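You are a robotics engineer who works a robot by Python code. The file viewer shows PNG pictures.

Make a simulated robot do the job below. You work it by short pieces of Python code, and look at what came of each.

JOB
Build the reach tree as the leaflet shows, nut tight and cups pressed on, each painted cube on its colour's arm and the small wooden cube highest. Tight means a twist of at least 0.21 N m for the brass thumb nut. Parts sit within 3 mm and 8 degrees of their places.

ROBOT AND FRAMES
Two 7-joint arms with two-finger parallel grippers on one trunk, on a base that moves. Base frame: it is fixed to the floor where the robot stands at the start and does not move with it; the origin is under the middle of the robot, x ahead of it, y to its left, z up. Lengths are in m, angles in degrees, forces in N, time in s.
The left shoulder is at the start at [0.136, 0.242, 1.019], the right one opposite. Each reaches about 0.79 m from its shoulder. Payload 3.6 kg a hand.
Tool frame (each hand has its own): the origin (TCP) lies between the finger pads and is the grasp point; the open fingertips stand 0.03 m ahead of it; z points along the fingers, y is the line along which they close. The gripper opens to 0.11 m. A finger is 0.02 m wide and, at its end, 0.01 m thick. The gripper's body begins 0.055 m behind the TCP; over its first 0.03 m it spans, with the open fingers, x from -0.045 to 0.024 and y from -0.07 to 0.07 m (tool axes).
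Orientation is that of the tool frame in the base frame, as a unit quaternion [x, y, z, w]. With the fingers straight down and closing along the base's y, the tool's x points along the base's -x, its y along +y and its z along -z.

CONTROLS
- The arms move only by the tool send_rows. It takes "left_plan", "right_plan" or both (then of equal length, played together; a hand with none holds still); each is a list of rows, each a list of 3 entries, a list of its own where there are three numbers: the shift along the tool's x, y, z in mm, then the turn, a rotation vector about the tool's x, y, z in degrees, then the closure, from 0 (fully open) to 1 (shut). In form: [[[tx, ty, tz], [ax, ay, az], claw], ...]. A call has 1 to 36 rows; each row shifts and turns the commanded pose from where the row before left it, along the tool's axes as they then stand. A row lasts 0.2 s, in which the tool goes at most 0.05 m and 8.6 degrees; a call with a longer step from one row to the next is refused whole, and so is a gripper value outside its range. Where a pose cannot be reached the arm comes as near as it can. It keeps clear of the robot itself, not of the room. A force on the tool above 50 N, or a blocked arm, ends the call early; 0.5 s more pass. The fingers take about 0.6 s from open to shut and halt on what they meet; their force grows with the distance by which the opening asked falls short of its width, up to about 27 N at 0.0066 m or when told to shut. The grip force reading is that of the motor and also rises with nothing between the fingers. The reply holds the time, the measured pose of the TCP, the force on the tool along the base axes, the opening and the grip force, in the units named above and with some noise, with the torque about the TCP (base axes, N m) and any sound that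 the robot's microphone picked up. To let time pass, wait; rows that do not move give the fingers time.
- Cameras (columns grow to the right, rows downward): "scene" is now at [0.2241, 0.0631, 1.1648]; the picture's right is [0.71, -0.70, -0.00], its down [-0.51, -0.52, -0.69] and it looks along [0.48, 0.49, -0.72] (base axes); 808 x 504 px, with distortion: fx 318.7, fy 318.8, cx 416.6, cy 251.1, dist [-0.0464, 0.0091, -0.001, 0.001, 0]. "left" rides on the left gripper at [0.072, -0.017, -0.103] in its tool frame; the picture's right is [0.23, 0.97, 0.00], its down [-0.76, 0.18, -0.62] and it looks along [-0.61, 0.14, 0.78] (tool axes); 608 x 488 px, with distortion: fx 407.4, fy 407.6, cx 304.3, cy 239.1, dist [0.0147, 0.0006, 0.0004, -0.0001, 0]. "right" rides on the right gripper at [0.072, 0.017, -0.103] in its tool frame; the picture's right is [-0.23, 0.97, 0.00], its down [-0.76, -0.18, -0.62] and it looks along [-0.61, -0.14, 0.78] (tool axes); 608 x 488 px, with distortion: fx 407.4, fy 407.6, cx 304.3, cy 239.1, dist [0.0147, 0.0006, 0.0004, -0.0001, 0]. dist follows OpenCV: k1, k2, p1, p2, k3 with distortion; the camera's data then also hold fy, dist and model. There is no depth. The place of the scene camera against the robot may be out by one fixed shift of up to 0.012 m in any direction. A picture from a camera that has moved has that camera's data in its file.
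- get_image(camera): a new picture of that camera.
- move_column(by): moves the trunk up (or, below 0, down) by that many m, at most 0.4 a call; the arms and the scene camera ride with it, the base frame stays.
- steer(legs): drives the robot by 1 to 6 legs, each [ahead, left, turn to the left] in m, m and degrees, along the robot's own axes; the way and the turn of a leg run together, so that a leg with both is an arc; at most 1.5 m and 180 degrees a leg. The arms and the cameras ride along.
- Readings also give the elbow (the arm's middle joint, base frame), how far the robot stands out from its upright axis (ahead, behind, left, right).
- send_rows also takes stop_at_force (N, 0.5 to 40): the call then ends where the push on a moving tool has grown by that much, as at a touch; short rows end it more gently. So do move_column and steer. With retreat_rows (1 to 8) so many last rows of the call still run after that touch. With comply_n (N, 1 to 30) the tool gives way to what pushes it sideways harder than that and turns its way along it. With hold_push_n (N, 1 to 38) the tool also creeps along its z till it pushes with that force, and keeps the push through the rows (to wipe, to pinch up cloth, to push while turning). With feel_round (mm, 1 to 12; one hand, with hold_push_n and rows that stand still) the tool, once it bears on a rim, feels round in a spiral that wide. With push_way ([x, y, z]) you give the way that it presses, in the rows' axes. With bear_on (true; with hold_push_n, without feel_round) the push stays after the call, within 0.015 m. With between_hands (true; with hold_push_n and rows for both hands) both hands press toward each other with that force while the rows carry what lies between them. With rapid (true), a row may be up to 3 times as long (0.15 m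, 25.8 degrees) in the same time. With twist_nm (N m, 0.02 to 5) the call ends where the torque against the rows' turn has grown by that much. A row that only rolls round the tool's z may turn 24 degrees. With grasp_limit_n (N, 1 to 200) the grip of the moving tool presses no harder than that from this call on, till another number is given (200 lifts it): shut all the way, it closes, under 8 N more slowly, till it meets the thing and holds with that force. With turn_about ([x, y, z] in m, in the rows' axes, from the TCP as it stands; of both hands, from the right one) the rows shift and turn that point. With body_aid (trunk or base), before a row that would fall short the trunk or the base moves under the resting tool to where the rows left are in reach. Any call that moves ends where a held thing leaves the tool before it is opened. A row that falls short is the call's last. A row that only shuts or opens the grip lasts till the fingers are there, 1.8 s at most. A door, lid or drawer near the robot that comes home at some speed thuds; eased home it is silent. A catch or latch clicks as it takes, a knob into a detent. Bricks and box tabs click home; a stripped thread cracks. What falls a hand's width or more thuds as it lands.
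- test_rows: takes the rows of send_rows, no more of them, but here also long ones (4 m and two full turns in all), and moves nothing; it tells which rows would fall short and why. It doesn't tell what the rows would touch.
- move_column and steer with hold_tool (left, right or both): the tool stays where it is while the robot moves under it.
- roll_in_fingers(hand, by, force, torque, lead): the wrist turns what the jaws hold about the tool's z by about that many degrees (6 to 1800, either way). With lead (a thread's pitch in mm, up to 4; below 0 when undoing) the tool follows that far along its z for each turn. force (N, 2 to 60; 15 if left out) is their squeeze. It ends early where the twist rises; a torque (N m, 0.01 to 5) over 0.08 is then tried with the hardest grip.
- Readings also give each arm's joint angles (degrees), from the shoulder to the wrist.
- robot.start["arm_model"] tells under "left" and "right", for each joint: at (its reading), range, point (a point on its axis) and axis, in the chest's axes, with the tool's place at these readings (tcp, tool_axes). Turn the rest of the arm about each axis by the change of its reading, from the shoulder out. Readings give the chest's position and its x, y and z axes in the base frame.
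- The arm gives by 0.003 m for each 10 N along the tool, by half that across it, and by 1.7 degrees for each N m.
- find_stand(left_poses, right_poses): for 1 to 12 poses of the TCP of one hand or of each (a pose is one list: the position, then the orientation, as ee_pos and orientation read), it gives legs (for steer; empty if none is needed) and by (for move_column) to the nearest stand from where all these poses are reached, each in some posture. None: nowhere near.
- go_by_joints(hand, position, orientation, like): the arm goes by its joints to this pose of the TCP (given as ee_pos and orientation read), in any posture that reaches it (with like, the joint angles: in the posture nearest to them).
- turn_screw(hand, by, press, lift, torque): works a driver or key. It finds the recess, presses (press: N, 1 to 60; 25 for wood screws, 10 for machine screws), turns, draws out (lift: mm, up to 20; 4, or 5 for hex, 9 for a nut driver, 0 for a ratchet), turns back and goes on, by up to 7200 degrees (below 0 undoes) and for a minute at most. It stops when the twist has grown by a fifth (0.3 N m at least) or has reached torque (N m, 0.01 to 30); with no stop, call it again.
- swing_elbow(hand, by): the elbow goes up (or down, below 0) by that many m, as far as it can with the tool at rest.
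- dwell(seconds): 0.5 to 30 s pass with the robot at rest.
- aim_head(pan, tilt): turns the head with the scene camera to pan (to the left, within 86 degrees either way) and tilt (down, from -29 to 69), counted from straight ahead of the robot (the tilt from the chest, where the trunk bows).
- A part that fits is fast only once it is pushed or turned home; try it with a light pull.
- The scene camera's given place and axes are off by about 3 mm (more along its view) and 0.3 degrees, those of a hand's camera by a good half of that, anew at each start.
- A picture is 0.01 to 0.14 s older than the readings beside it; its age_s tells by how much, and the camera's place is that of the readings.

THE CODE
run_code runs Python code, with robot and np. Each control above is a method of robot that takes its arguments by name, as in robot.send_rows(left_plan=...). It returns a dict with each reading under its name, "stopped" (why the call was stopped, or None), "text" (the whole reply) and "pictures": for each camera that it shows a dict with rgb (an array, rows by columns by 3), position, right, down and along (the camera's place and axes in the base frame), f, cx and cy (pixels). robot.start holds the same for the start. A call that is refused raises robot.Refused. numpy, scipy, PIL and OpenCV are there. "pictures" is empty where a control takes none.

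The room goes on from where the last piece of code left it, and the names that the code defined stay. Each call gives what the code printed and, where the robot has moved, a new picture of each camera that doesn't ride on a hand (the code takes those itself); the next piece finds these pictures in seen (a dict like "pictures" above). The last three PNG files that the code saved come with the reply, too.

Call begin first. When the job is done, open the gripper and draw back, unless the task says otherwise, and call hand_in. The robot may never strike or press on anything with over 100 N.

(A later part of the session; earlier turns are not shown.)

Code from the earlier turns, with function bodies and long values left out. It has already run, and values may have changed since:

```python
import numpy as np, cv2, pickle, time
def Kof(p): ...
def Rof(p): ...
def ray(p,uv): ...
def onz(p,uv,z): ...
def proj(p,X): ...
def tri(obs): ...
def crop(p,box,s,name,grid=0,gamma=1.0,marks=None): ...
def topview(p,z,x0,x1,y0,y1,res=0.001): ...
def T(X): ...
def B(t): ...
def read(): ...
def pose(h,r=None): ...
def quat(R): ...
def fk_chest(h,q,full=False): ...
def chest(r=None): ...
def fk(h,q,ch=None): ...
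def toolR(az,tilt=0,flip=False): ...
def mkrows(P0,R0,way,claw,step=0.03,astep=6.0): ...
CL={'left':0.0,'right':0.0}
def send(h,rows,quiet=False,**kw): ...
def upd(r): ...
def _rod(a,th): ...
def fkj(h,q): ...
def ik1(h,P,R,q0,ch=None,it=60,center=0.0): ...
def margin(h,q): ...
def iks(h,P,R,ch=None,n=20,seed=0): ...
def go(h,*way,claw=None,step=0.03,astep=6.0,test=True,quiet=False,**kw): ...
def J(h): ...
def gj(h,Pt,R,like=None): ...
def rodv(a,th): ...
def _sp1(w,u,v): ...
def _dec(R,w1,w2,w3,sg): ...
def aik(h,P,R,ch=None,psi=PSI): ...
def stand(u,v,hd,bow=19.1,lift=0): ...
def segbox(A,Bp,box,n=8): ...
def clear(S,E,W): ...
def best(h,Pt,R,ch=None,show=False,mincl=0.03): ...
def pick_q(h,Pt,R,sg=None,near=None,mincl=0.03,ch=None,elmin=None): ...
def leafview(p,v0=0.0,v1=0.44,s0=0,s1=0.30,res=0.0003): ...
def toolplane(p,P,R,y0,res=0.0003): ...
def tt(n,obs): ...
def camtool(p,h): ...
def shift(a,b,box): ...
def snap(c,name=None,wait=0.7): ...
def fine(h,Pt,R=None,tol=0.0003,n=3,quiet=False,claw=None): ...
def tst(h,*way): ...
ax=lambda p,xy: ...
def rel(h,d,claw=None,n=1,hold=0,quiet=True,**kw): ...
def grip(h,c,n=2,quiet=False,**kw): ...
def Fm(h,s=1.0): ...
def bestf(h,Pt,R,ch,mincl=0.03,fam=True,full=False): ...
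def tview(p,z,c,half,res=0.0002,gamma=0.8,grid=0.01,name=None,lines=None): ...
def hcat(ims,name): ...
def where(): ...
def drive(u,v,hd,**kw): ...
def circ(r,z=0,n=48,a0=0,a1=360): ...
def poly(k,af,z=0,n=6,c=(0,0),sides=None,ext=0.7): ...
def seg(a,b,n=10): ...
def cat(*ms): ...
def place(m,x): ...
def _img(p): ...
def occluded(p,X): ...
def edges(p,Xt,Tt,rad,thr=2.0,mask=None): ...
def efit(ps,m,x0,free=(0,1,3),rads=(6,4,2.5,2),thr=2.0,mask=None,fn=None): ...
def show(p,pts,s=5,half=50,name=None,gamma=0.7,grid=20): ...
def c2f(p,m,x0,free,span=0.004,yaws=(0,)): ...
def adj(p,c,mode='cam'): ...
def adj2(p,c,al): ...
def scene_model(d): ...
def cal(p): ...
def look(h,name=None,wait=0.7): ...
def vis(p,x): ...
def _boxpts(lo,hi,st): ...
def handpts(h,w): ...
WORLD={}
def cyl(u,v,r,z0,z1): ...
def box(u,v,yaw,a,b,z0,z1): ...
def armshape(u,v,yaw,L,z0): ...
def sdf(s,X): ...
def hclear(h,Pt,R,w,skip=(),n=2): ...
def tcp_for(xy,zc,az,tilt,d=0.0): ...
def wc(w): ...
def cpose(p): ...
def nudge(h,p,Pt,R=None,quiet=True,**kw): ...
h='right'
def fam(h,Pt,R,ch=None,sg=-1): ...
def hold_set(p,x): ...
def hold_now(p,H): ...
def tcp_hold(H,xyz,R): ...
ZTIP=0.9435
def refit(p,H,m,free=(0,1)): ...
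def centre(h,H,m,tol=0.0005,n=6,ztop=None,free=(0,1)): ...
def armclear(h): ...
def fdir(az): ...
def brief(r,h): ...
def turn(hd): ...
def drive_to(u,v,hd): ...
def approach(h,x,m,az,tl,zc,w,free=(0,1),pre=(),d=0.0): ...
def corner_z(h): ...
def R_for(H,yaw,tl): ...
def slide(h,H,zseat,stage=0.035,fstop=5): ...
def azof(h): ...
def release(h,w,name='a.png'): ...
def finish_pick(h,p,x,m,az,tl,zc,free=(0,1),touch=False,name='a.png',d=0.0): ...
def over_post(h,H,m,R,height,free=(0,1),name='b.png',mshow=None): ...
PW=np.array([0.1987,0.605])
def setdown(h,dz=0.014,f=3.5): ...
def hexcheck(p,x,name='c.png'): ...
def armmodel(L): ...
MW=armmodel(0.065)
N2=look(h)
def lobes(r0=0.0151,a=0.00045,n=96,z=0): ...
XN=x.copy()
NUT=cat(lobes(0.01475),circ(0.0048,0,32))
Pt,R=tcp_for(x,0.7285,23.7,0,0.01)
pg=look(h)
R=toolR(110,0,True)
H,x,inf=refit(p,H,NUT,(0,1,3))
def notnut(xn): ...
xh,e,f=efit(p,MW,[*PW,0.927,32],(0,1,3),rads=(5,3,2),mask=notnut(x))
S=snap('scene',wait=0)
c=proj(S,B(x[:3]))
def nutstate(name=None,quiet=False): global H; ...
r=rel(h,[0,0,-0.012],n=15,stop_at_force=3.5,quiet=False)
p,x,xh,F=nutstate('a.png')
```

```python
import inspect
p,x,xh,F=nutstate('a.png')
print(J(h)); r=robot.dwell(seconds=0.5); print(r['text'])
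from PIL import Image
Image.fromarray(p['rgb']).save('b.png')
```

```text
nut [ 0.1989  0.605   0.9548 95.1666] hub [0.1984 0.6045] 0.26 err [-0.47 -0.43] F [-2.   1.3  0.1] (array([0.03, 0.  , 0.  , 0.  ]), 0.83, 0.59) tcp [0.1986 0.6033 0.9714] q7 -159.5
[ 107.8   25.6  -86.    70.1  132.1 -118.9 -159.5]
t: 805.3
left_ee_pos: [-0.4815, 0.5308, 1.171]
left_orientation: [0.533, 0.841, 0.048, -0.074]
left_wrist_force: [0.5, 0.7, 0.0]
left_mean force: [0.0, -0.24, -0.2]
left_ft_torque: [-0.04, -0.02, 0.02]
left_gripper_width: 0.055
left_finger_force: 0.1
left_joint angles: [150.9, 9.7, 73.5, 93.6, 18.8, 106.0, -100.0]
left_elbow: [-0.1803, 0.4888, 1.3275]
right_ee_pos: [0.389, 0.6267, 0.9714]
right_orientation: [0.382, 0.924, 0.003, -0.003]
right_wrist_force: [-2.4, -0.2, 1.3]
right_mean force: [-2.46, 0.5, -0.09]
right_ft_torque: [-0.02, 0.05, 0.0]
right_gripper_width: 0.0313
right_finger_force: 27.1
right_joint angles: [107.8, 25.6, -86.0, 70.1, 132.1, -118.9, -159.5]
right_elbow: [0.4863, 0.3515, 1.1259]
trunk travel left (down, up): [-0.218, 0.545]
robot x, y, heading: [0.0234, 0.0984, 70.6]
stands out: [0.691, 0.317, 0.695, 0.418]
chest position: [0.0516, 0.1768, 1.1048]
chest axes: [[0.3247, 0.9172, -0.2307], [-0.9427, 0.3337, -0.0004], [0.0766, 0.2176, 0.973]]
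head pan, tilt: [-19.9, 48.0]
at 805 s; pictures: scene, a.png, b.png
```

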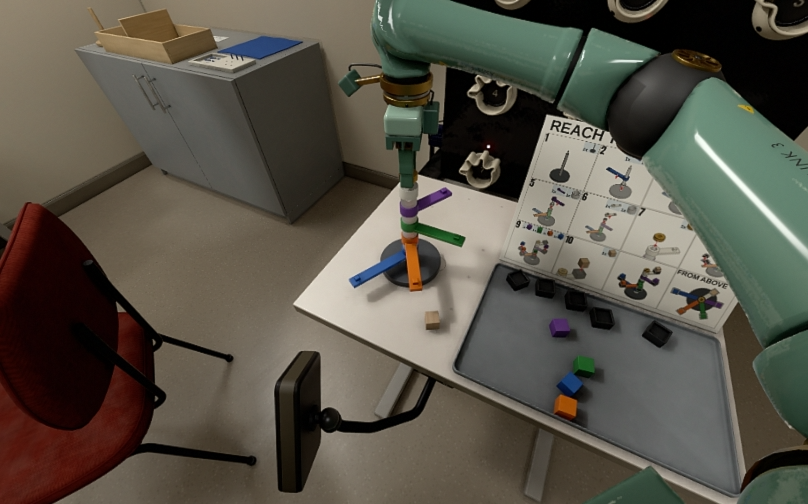

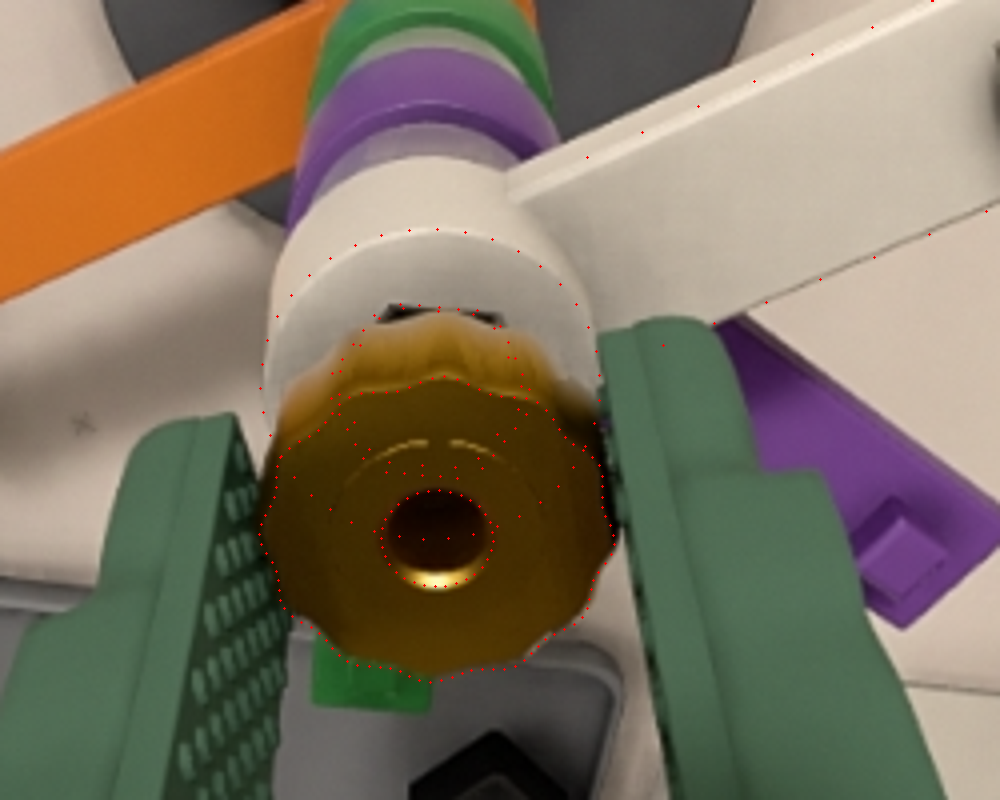

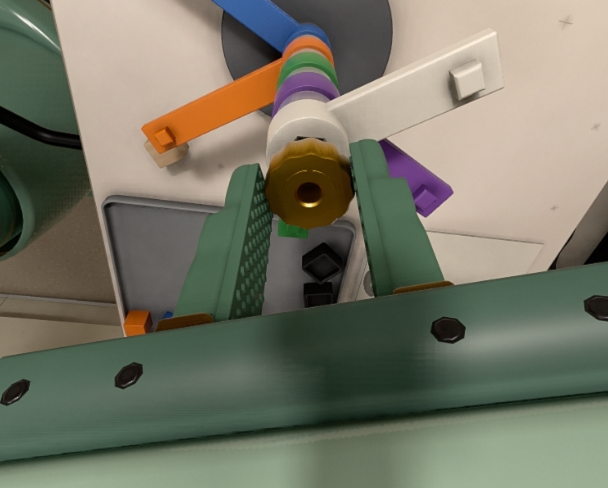

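```python
rel(h,[-0.0004,0.0002,0],hold=2)
p,x,xh,F=nutstate()
r=rel(h,[0,0,-0.005],n=5,stop_at_force=3.5,quiet=False)
p,x,xh,F=nutstate('a.png')
s=snap('scene')
uv=proj(s,B(np.array([[*PW,0.94]])))[0]; print(uv)
crop(s,(int(uv[0]-40),int(uv[1]-40),int(uv[0]+40),int(uv[1]+40)),10,'b.png')
```

```text
nut [ 0.1973  0.6051  0.9558 95.2186] hub [0.1978 0.6041] 0.26 err [ 0.51 -0.95] F [-0.1 -0.2 -0.7] (array([0.03, 0.04, 0.  , 0.  ]), 0.84, 0.63) tcp [0.1974 0.6038 0.9724] q7 -159.2
right t=808.9 T=[0.1986 0.604  0.966 ] azf=110.0 tilt=0.3 roll=0.1 F=[ 3.2 -0.2  0.6] M=[-0.06  0.02  0.01] w=0.0313 g=27.4 el=[0.17 0.32 1.12] | stopped in row 5 (right hand): the force on the tool changed by as much as was asked
nut [ 0.1986  0.6056  0.9497 95.1034] hub [0.1987 0.6045] 0.22 err [ 0.13 -1.11] F [ 2.5 -1.4  0.5] (array([0.08, 0.16, 0.  , 0.  ]), 0.72, 0.72) tcp [0.1986 0.604  0.966 ] q7 -159.4
[407.5008 174.6436]
at 810 s; pictures: scene, a.png, b.png
```

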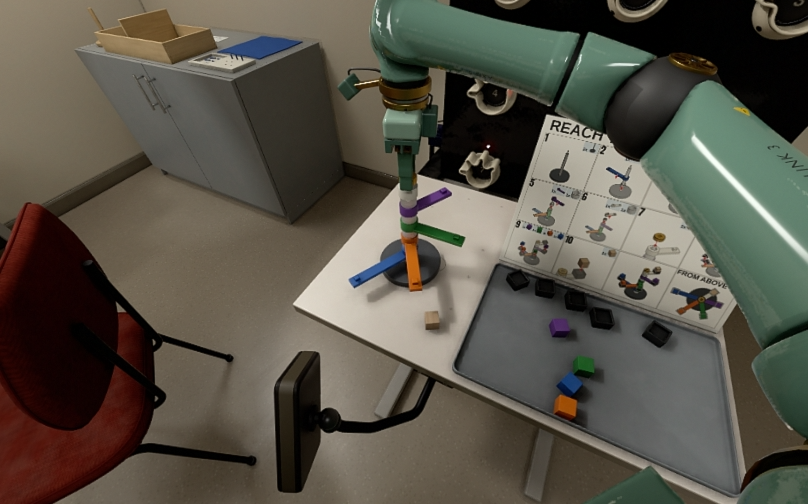

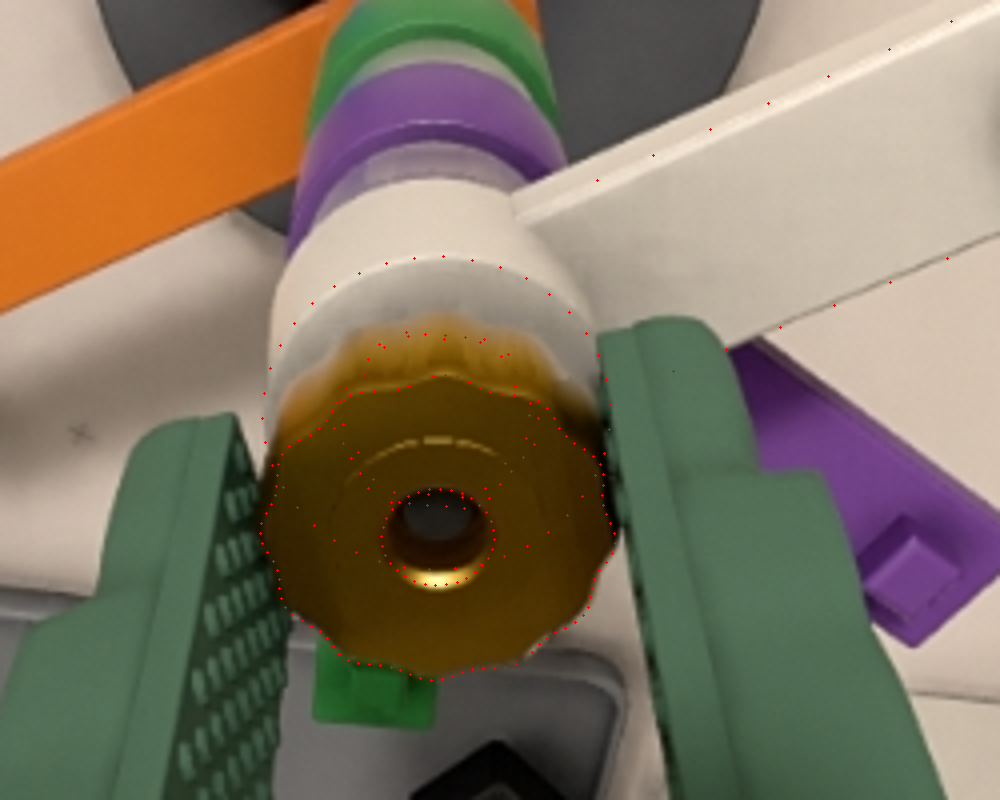

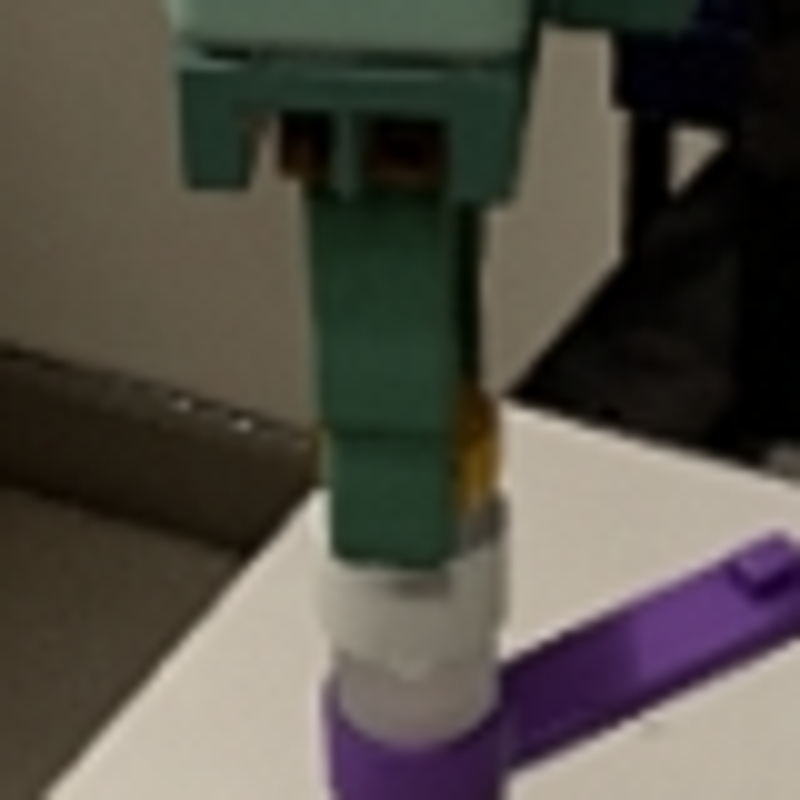

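```python
r=send(h,[[[0,0,0],[0,0,0],1.0]]*8,hold_push_n=4,comply_n=1.5)
print(r['text'].split('head pan')[-1])
p,x,xh,F=nutstate('a.png')
```

```text
right t=812.2 T=[0.1986 0.604  0.966 ] azf=110.0 tilt=0.3 roll=0.1 F=[ 1.1 -1.   3. ] M=[-0.08  0.02 -0.01] w=0.0313 g=26.9 el=[0.17 0.32 1.12]
, tilt: [-19.9, 48.0]
nut [ 0.1986  0.6056  0.9497 95.1182] hub [0.1988 0.6045] 0.22 err [ 0.15 -1.09] F [-0.8 -1.5  2. ] (array([0.1 , 0.15, 0.  , 0.  ]), 0.72, 0.73) tcp [0.1986 0.604  0.966 ] q7 -159.6
at 813 s; pictures: scene, a.png
```

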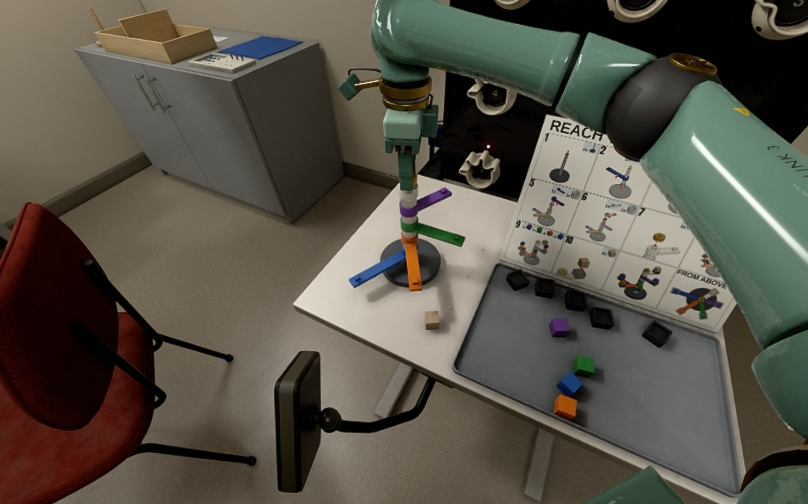

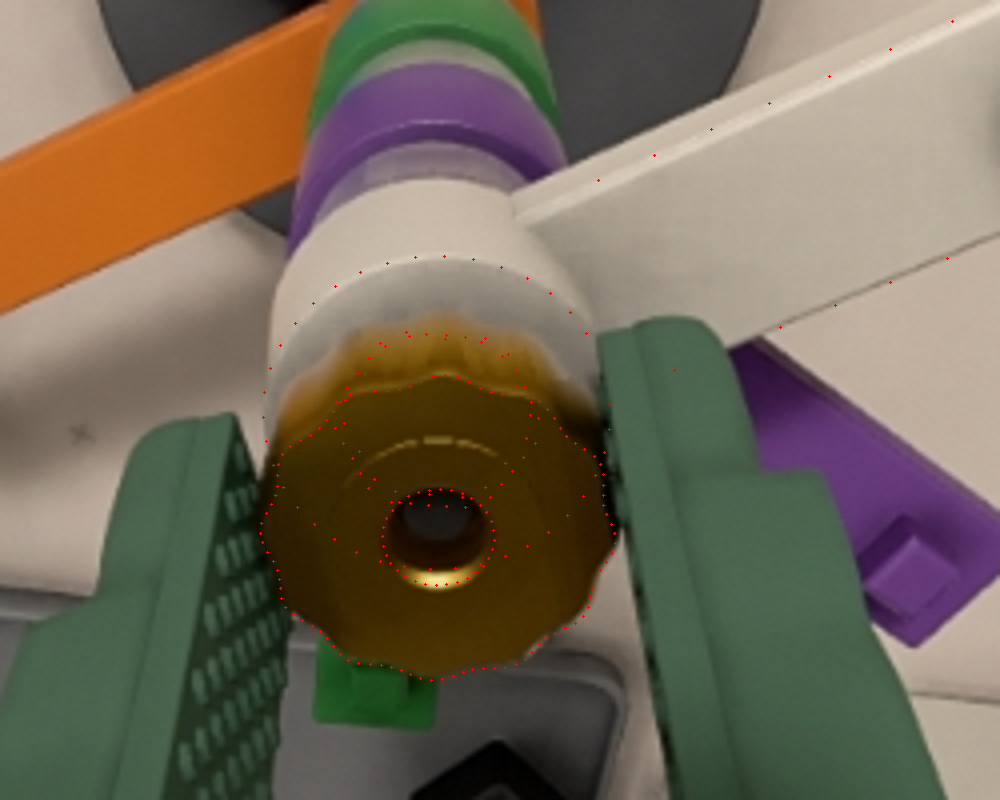

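```python
H2,x,inf=refit(p,H,NUT,(0,1)); print(H2['o'],H['o'],cpose(p)[0],T(pose(h)[0]))
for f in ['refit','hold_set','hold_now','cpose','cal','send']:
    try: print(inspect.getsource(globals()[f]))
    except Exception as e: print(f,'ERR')
```

```text
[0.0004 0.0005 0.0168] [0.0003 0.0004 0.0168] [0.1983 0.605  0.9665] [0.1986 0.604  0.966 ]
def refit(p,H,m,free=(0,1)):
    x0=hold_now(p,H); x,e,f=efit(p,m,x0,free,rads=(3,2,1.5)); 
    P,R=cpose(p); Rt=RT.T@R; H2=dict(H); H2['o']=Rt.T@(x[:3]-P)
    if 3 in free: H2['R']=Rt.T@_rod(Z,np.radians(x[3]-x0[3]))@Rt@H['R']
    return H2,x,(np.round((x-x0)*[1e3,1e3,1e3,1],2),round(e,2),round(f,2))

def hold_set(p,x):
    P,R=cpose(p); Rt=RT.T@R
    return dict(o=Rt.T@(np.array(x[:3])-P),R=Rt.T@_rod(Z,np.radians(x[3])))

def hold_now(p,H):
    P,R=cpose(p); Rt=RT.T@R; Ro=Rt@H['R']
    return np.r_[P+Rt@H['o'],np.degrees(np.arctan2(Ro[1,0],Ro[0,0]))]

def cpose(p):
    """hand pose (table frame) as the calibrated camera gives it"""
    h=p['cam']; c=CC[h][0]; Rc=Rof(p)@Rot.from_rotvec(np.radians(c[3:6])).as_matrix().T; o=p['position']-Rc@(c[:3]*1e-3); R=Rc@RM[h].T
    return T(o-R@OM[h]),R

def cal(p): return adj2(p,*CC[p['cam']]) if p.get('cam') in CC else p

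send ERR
at 813 s; pictures: none, as the robot has not moved
```

```python
r=send(h,[[[0,0,0],[0,0,10],1.0]]*6+[[[0,0,0],[0,0,0],1.0]]*2,hold_push_n=4,twist_nm=0.2,turn_about=[0.0008,0.0,0.0])
p,x,xh,F=nutstate('a.png')
```

```text
right t=814.7 T=[0.1985 0.604  0.9658] azf=50.0 tilt=0.3 roll=0.1 F=[2.  0.2 3.9] M=[-0.01 -0.02  0.03] w=0.0313 g=26.6 el=[0.17 0.32 1.15]
nut [ 0.1991  0.6052  0.949  35.1913] hub [0.1989 0.6047] 0.2 err [-0.23 -0.52] F [1.5 0.4 3.9] (array([0.32, 0.12, 0.  , 0.  ]), 0.62, 0.87) tcp [0.1985 0.604  0.9658] q7 -104.3
at 815 s; pictures: scene, a.png
```

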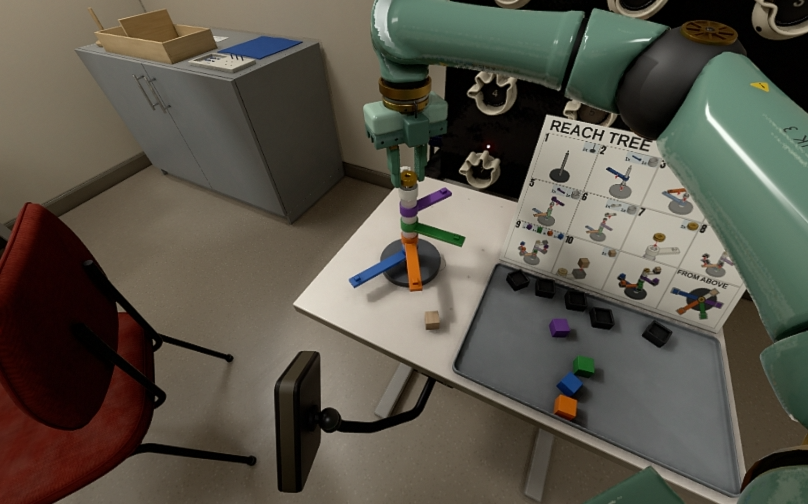

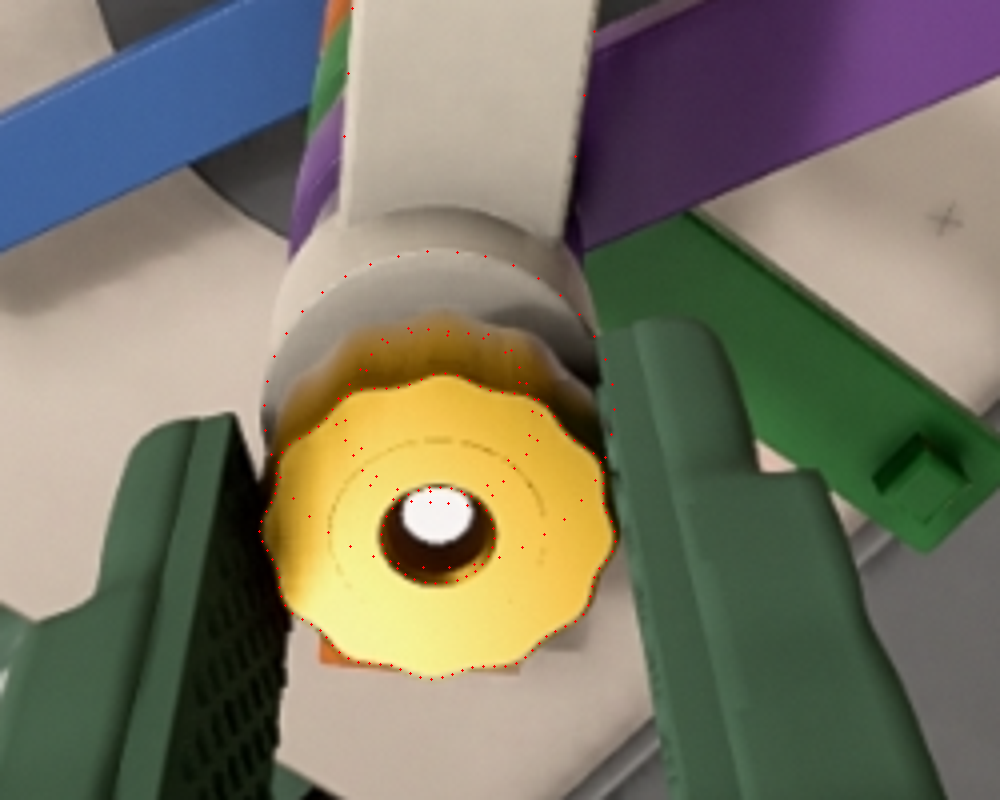

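```python
for k in range(2):
    r=send(h,[[[0,0,0],[0,0,10],1.0]]*9+[[[0,0,0],[0,0,0],1.0]]*2,hold_push_n=4,twist_nm=0.2,turn_about=[0.0008,0.0,0.0])
    p,x,xh,F=nutstate('a.png')
    if r['stopped'] or np.hypot(*F[:2])>4: break
print(J(h))
```

```text
right t=818.1 T=[0.1974 0.6037 0.9652] azf=-40.1 tilt=0.3 roll=-0.4 F=[ 0.9 -3.8  3.9] M=[-0.23 -0.08  0.03] w=0.0313 g=27.2 el=[0.16 0.32 1.18]
nut [  0.1982   0.603    0.9489 -55.2402] hub [0.1981 0.6043] 0.18 err [-0.14  1.25] F [ 0.4 -3.9  1.9] (array([-0.03, -0.28,  0.  ,  0.  ]), 0.56, 0.83) tcp [0.1975 0.6036 0.9652] q7 -21.6
right t=821.2 T=[0.1975 0.6037 0.9649] azf=-130.0 tilt=-0.2 roll=-0.1 F=[-0.3 -4.4  3.3] M=[-0.14 -0.06  0.01] w=0.0313 g=26.9 el=[0.14 0.33 1.22]
nut [   0.1973    0.6047    0.9494 -144.7493] hub [0.1996 0.6056] 0.22 err [2.34 0.87] F [-1.9 -5.2  1.8] (array([-0.28,  0.01,  0.  ,  0.  ]), 0.56, 0.77) tcp [0.1976 0.6038 0.9649] q7 58.6
[ 129.7   18.5 -128.8   69.9  150.4  -87.7   58.6]
at 822 s; pictures: scene, a.png
```

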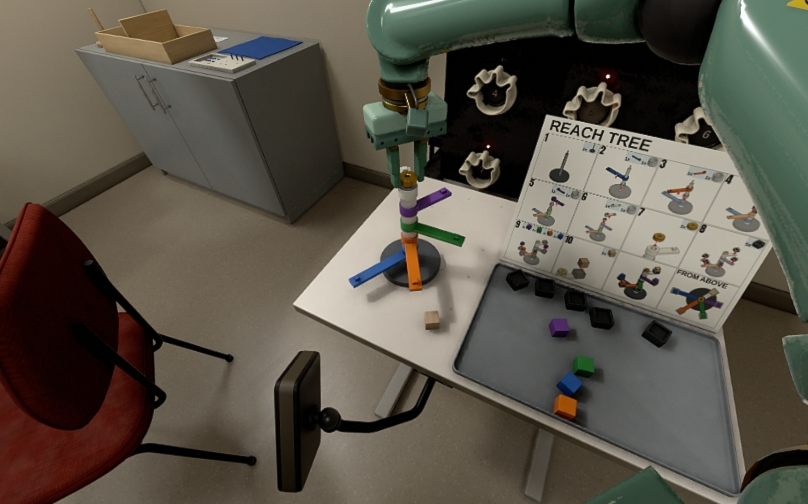

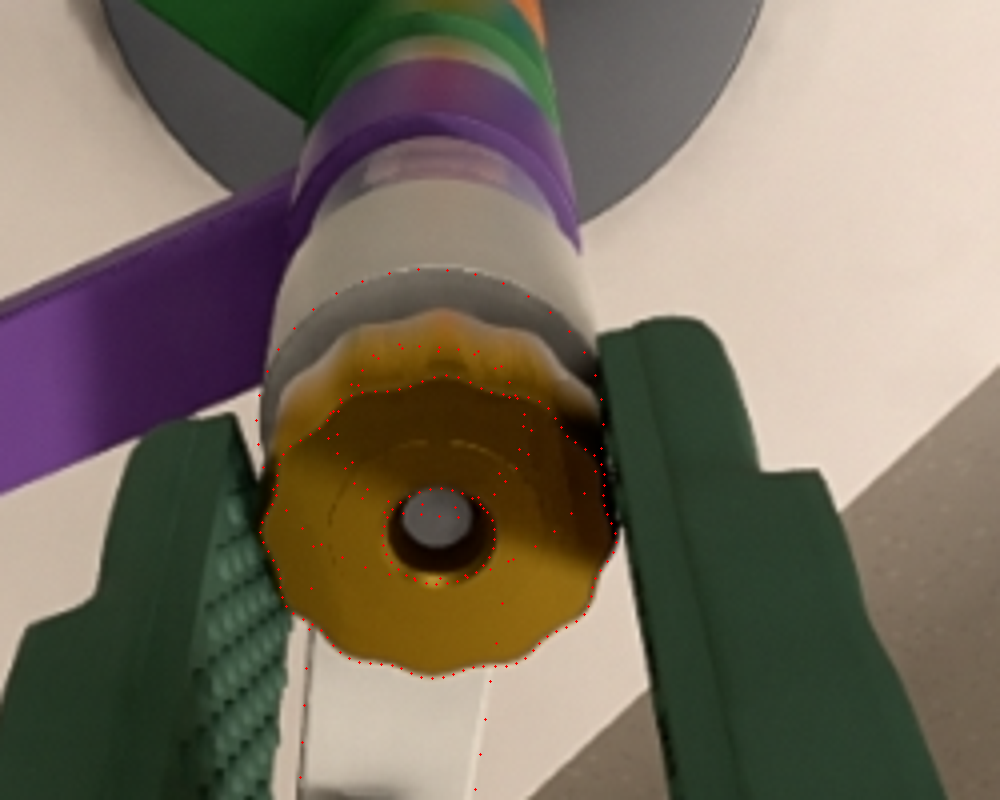

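```python
r=send(h,[[[0,0,0],[0,0,0],1.0]]*5,comply_n=1.0)
print(Fm(h,0.6))
r=send(h,[[[0,0,-0.6],[0,0,0],1.0]]*3+[[[0,0,0],[0,0,0],1.0]]*3)
p,x,xh,F=nutstate('a.png')
```

```text
right t=823.1 T=[0.1976 0.6038 0.9649] azf=-130.0 tilt=-0.2 roll=-0.1 F=[-1.7 -4.6  1.8] M=[-0.2  -0.08  0.  ] w=0.0313 g=26.8 el=[0.14 0.33 1.22]
[-1.4932 -4.7875  1.92  ]
right t=825.0 T=[0.1976 0.604  0.9649] azf=-130.1 tilt=-0.1 roll=-0.1 F=[-2.2 -4.7 -0. ] M=[-0.19 -0.07  0.04] w=0.0313 g=27.4 el=[0.15 0.33 1.21]
nut [   0.1965    0.6047    0.9493 -144.9984] hub [0.1988 0.6055] 0.23 err [2.3  0.81] F [-2.  -5.3  0. ] (array([-0.31,  0.01,  0.  ,  0.  ]), 0.58, 0.78) tcp [0.1976 0.604  0.9649] q7 61.7
at 826 s; pictures: scene, a.png
```

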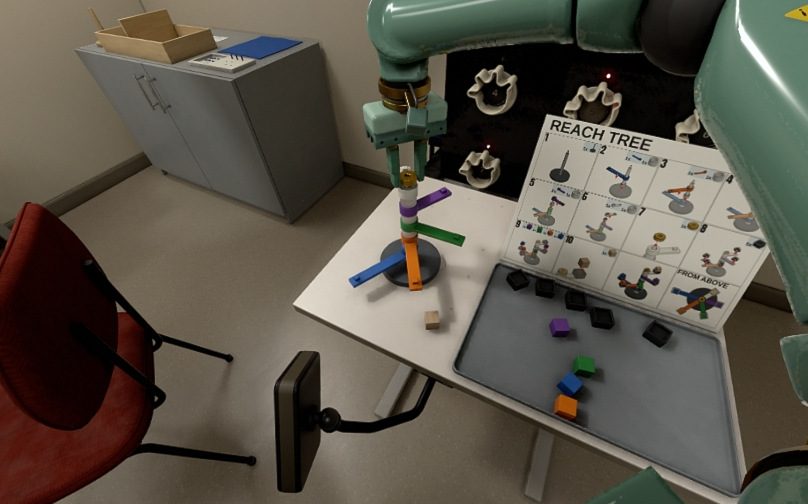

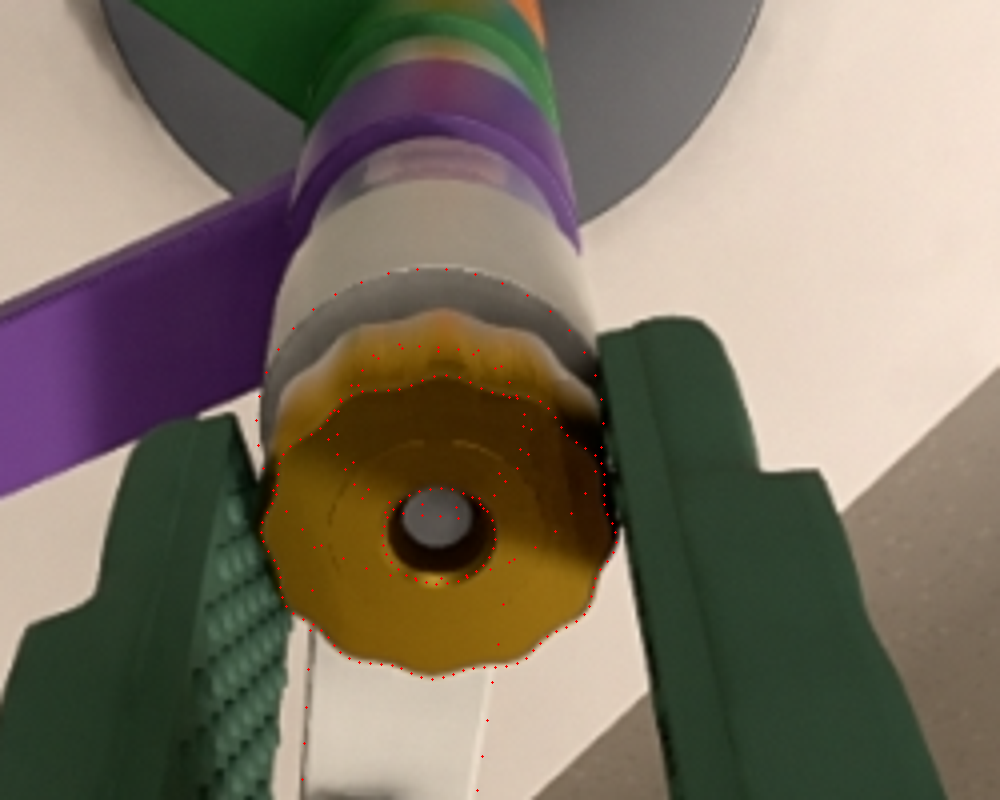

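```python
r=rel(h,[-0.0003,-0.001,0.0],hold=2,quiet=False)
r=send(h,[[[0,0,-0.6],[0,0,0],1.0]]*3+[[[0,0,0],[0,0,0],1.0]]*3)
p,x,xh,F=nutstate('a.png')
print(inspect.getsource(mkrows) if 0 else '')
```

```text
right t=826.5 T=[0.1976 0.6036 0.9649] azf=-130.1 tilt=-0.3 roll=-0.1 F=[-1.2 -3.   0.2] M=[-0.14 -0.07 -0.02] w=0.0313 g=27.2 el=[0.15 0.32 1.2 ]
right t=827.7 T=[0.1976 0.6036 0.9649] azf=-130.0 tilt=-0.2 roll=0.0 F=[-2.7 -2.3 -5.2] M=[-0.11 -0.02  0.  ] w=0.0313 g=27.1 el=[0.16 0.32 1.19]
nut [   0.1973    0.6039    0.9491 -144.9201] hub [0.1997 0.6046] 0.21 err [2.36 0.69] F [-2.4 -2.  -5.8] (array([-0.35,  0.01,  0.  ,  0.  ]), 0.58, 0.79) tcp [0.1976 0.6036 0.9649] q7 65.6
at 828 s; pictures: scene, a.png
```

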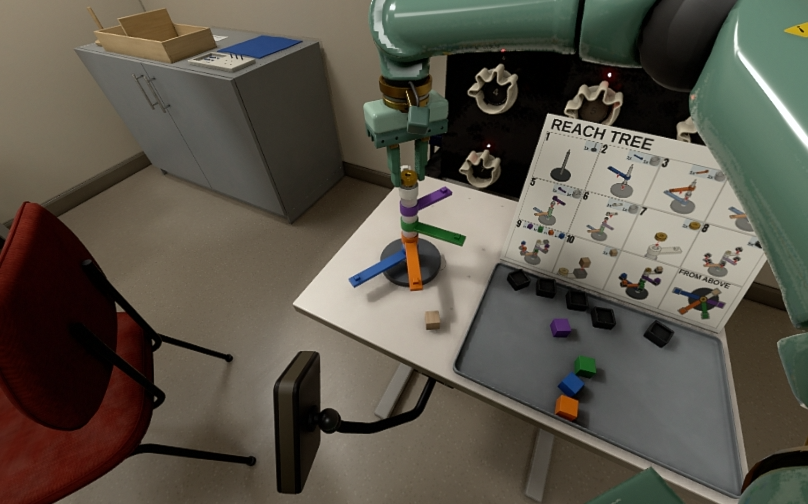

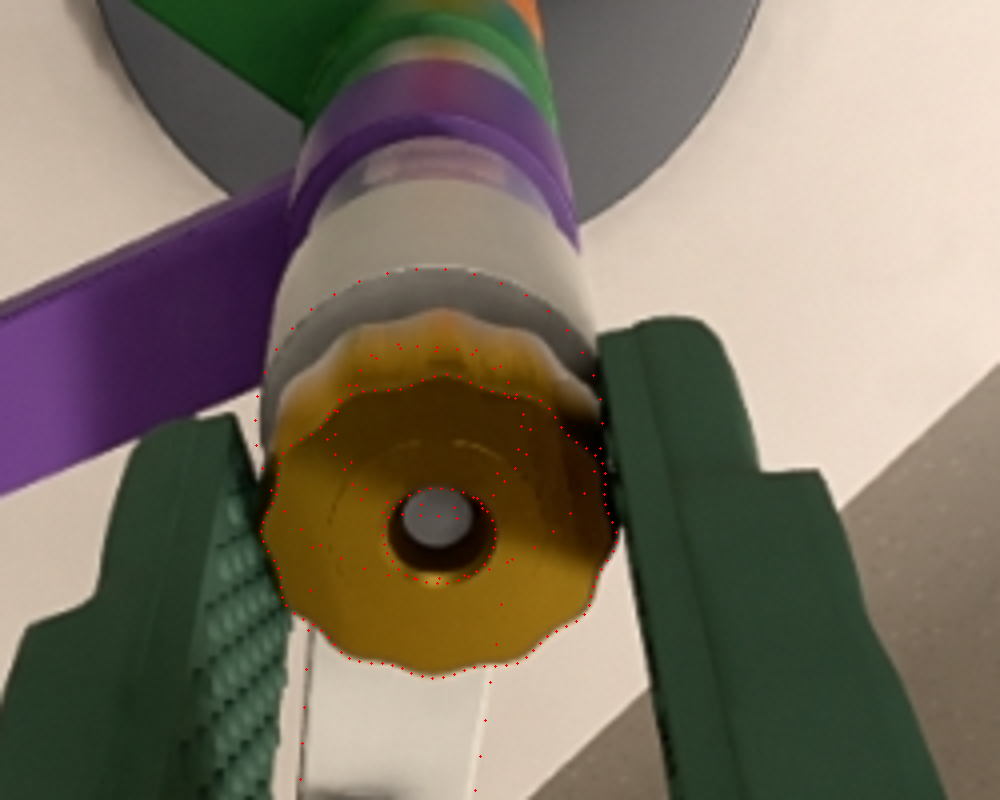

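```python
r=rel(h,[-0.0005,-0.0005,-0.0015],hold=2,quiet=False)
p,x,xh,F=nutstate()
r=upd(robot.roll_in_fingers(hand='right',by=720,force=15,torque=0.3,lead=1.4)); brief(r,h); print(r['stopped'])
print(r['text'])
p=look(h); crop(p,(200,60,450,260),4,'a.png')
```

```text
right t=829.1 T=[0.1976 0.6036 0.9649] azf=-130.1 tilt=-0.2 roll=0.0 F=[-2.1 -1.9 -3.9] M=[-0.16 -0.   -0.01] w=0.0313 g=26.8 el=[0.15 0.32 1.2 ]
nut [   0.1973    0.6039    0.9491 -144.9215] hub [0.1997 0.6046] 0.21 err [2.35 0.67] F [-2.4 -2.6 -4. ] (array([-0.35,  0.01,  0.  ,  0.  ]), 0.58, 0.79) tcp [0.1976 0.6036 0.9649] q7 65.6
right t=876.7 T=[0.1996 0.6046 0.9643] azf=-130.5 tilt=-1.1 roll=-0.1 F=[-0.1 -0.3 -0.3] M=[ 0.02  0.01 -0.01] w=0.0487 g=0.0 el=[0.17 0.31 1.15] | fingers rolled: 720.0 | strokes: 6
None
t: 876.7
left_ee_pos: [-0.4821, 0.5309, 1.1716]
left_orientation: [0.533, 0.841, 0.049, -0.075]
left_wrist_force: [1.3, 0.0, 0.1]
left_mean force: [-0.02, -0.25, 0.06]
left_ft_torque: [0.02, 0.03, 0.02]
left_gripper_width: 0.055
left_finger_force: 0.1
left_joint angles: [151.5, 9.7, 73.3, 93.2, 18.3, 106.4, -100.0]
left_elbow: [-0.181, 0.4862, 1.3302]
right_ee_pos: [0.3894, 0.6283, 0.9643]
right_orientation: [-0.605, 0.796, 0.005, 0.008]
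right_wrist_force: [-0.4, -0.5, 0.2]
right_mean force: [0.04, -0.28, -0.31]
right_ft_torque: [0.01, 0.02, -0.01]
right_gripper_width: 0.0487
right_finger_force: 0.0
right_joint angles: [113.2, 25.9, -96.0, 71.6, 133.4, -109.9, 76.9]
right_elbow: [0.4863, 0.35, 1.146]
trunk travel left (down, up): [-0.216, 0.548]
robot x, y, heading: [0.0234, 0.0984, 70.6]
stands out: [0.669, 0.317, 0.695, 0.422]
chest position: [0.0533, 0.1787, 1.1033]
chest axes: [[0.3244, 0.9165, -0.234], [-0.9427, 0.3337, -0.0001], [0.078, 0.2206, 0.9722]]
head pan, tilt: [-19.9, 48.0]
fingers rolled: 720.0
strokes: 6
at 877 s; pictures: scene, a.png
```

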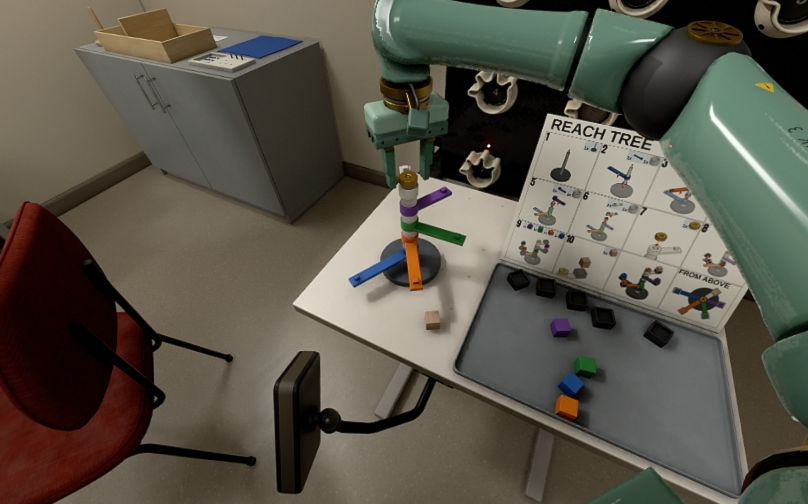

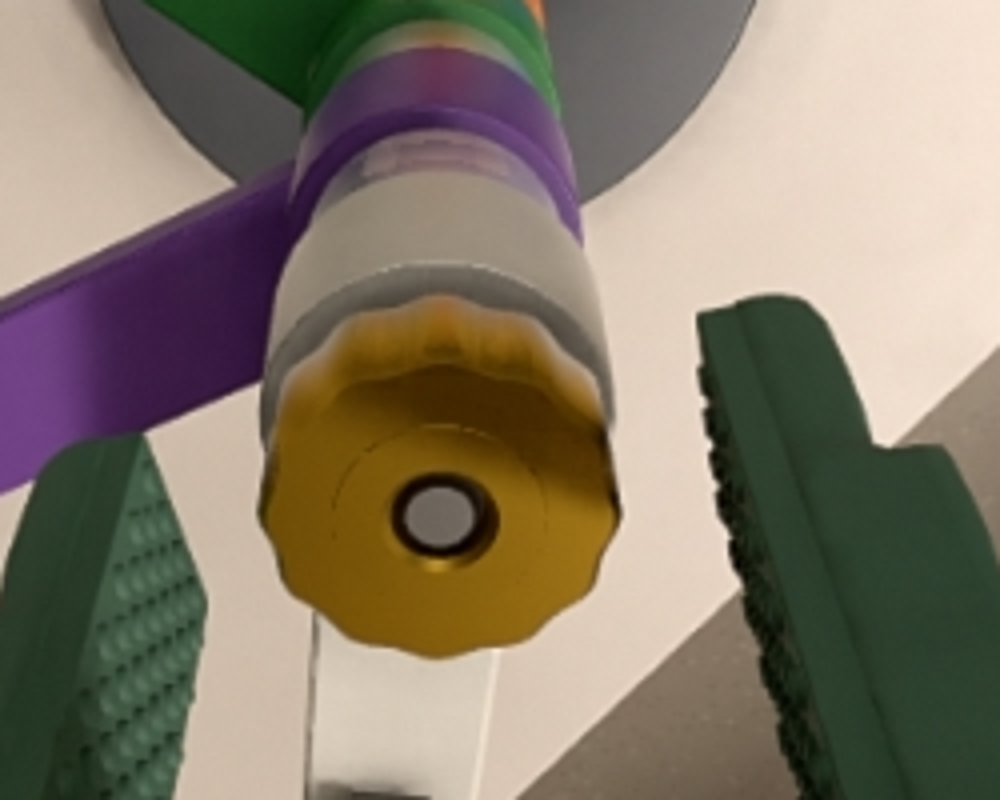

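```python
x,e,f=efit(p,NUT,[0.1985,0.604,0.9465,-145],(0,1,2,3),rads=(5,3,2)); print(x,e,f)
x2,e,f=efit(p,NUT,[0.1985,0.604,0.9465,-145],(0,1,3),rads=(5,3,2)); print(x2,e,f, cpose(p)[0], T(pose(h)[0]))
Pn=T(pose(h)[0])
go(h,(np.array([0.1980,0.6036,0.9625]),toolR(-130,0,True)))
r=upd(robot.dwell(seconds=0.6)); brief(r,h)
p=look(h); crop(p,(200,60,450,260),4,'a.png')
x2,e,f=efit(p,NUT,[0.1985,0.604,0.9465,-145],(0,1,3),rads=(5,3,2)); print(x2,e,f, hold_set(p,x2)['o'])
```

```text
[   0.1982    0.6055    0.9458 -143.7092] 0.5566707930600253 0.7578125
[   0.1979    0.6052    0.9465 -143.459 ] 0.6774884560925838 0.75 [0.1991 0.6051 0.9646] [0.1995 0.6046 0.9643]
right t=878.1 T=[0.1987 0.6054 0.9643] azf=-130.4 tilt=-0.6 roll=0.2 F=[3.4 3.7 3.1] M=[ 0.06 -0.06  0.04] w=0.0311 g=27.1 el=[0.17 0.31 1.15]
right t=878.7 T=[0.1987 0.6054 0.9643] azf=-130.4 tilt=-0.6 roll=0.2 F=[3.8 3.6 3.1] M=[ 0.05 -0.1   0.04] w=0.0311 g=27.1 el=[0.17 0.31 1.15]
[   0.1976    0.6055    0.9465 -140.4473] 0.9829727216659279 0.4921875 [0.0005 0.0002 0.0178]
at 879 s; pictures: scene, a.png
```

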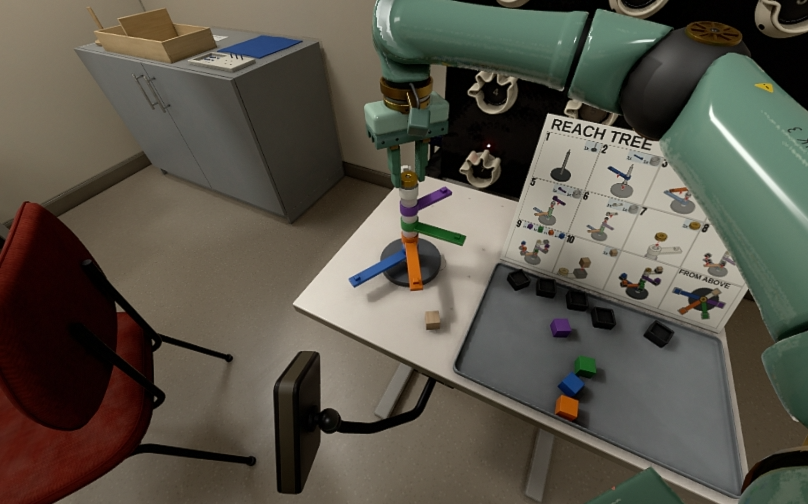

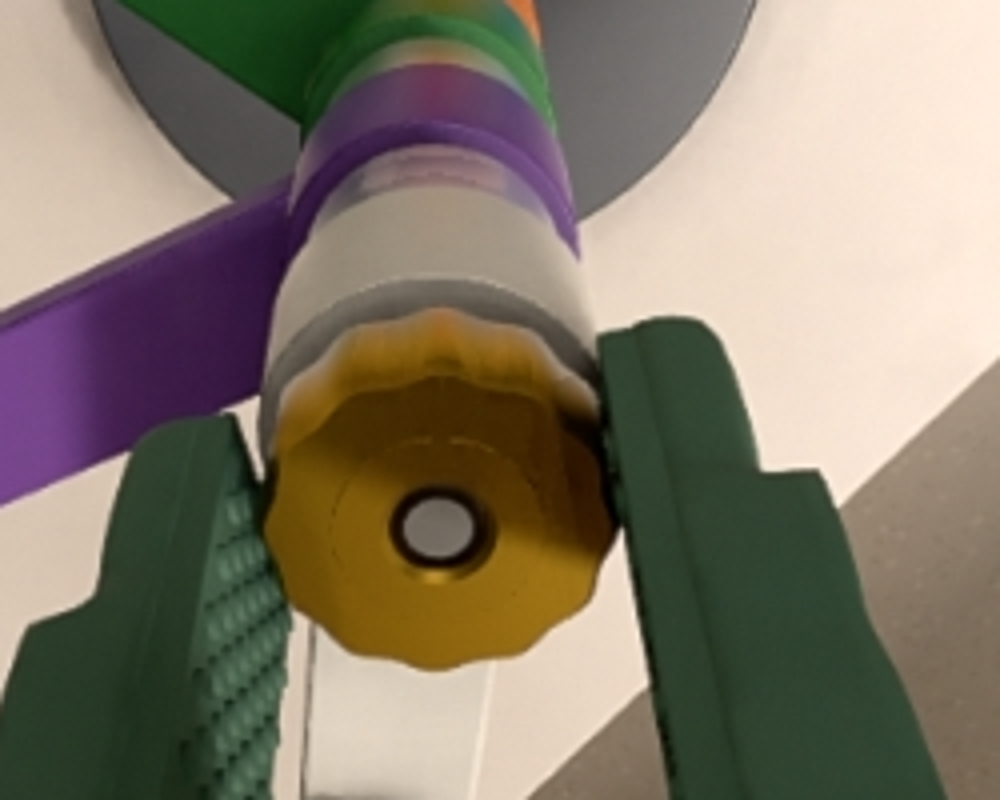

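```python
grip(h,wc(0.044),n=3)
r=upd(robot.dwell(seconds=0.6)); brief(r,h)
go(h,(np.array([0.1987,0.6050,0.9625]),toolR(-130,0,True)))
r=upd(robot.dwell(seconds=0.6)); brief(r,h)
p=look(h,wait=0); crop(p,(200,60,450,260),4,'a.png')
x2,e,f=efit(p,NUT,[0.1985,0.604,0.9458,-145],(0,1,3),rads=(5,3,2)); print(x2,e,f, hold_set(p,x2)['o'])
```

```text
right t=880.8 T=[0.1984 0.6051 0.9643] azf=-130.4 tilt=-0.6 roll=0.2 F=[ 0.2  0.  -0.1] M=[ 0.   -0.01 -0.03] w=0.0441 g=0.0 el=[0.17 0.31 1.14]
right t=881.4 T=[0.1984 0.6051 0.9643] azf=-130.4 tilt=-0.6 roll=0.2 F=[-0.2  0.1  0.1] M=[ 0.03 -0.06  0.  ] w=0.0441 g=0.1 el=[0.17 0.31 1.14]
right t=882.0 T=[0.1974 0.6034 0.9605] azf=-129.5 tilt=0.6 roll=-0.2 F=[-0.5 -0.3 -0.7] M=[-0.02 -0.01 -0.01] w=0.0441 g=0.0 el=[0.17 0.31 1.14]
right t=882.6 T=[0.1973 0.6032 0.961 ] azf=-129.5 tilt=0.5 roll=-0.2 F=[ 0.  -0.3  0.1] M=[-0.01 -0.02  0.02] w=0.0441 g=0.0 el=[0.17 0.32 1.14]
[   0.1971    0.604     0.9458 -144.2213] 0.6545340933947011 0.7734375 [-0.0011  0.0006  0.0154]
at 883 s; pictures: scene, a.png
```

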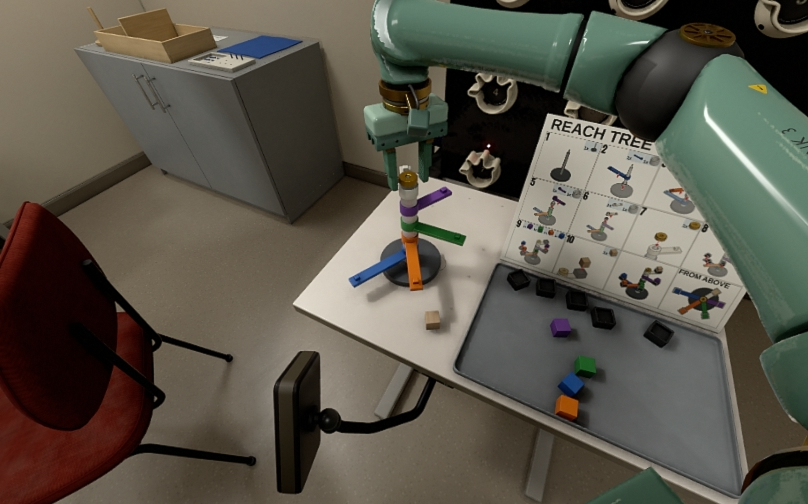

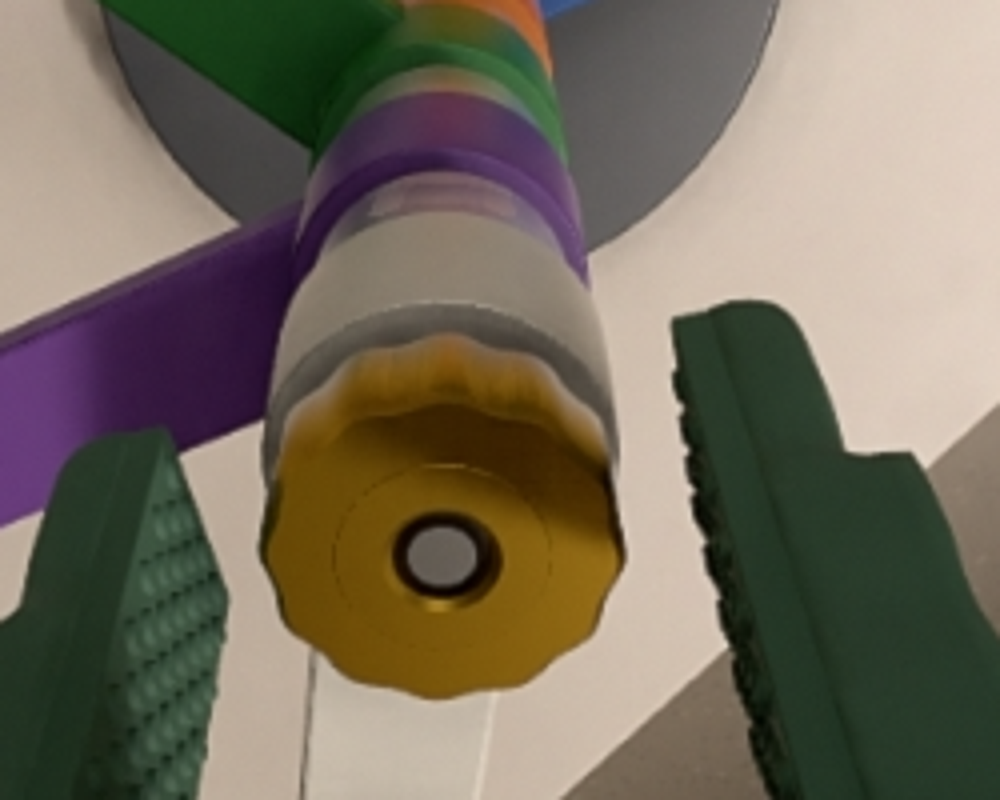

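```python
r=send(h,[[[-1.1,0,-1.2],[0,0,0],CL[h]],[[0,0,0],[0,0,0],CL[h]]])
p=look(h); x2,e,f=efit(p,NUT,[0.1975,0.604,0.9458,-144],(0,1,3),rads=(5,3,2)); o=hold_set(p,x2)['o']; print(x2,e,f,o)
if abs(o[0])<0.0012 and o[2]>0.0155:
    r=upd(robot.roll_in_fingers(hand='right',by=720,force=15,torque=0.3,lead=1.4)); brief(r,h); print(r['stopped'])
    CL[h]=wc(r['right_gripper_width'])
    p=look(h)
crop(p,(200,60,450,260),4,'a.png')
```

```text
right t=883.1 T=[0.1983 0.6041 0.9621] azf=-129.5 tilt=0.5 roll=-0.2 F=[-0.1 -0.3  0.2] M=[ 0.01 -0.02  0.02] w=0.0441 g=0.0 el=[0.17 0.32 1.14]
[   0.1979    0.605     0.9458 -143.5385] 0.5674280698694933 0.734375 [-0.0006  0.0007  0.0169]
right t=932.3 T=[0.1966 0.6043 0.9594] azf=-125.0 tilt=1.2 roll=0.1 F=[-0.   0.2 -0.3] M=[-0.   -0.03  0.03] w=0.0484 g=0.1 el=[0.16 0.32 1.13] | fingers rolled: 515.0 | strokes: 6 | stopped: it turns too hard, or the strokes slip, at about 0.27 N m
it turns too hard, or the strokes slip, at about 0.27 N m
at 933 s; pictures: scene, a.png
```

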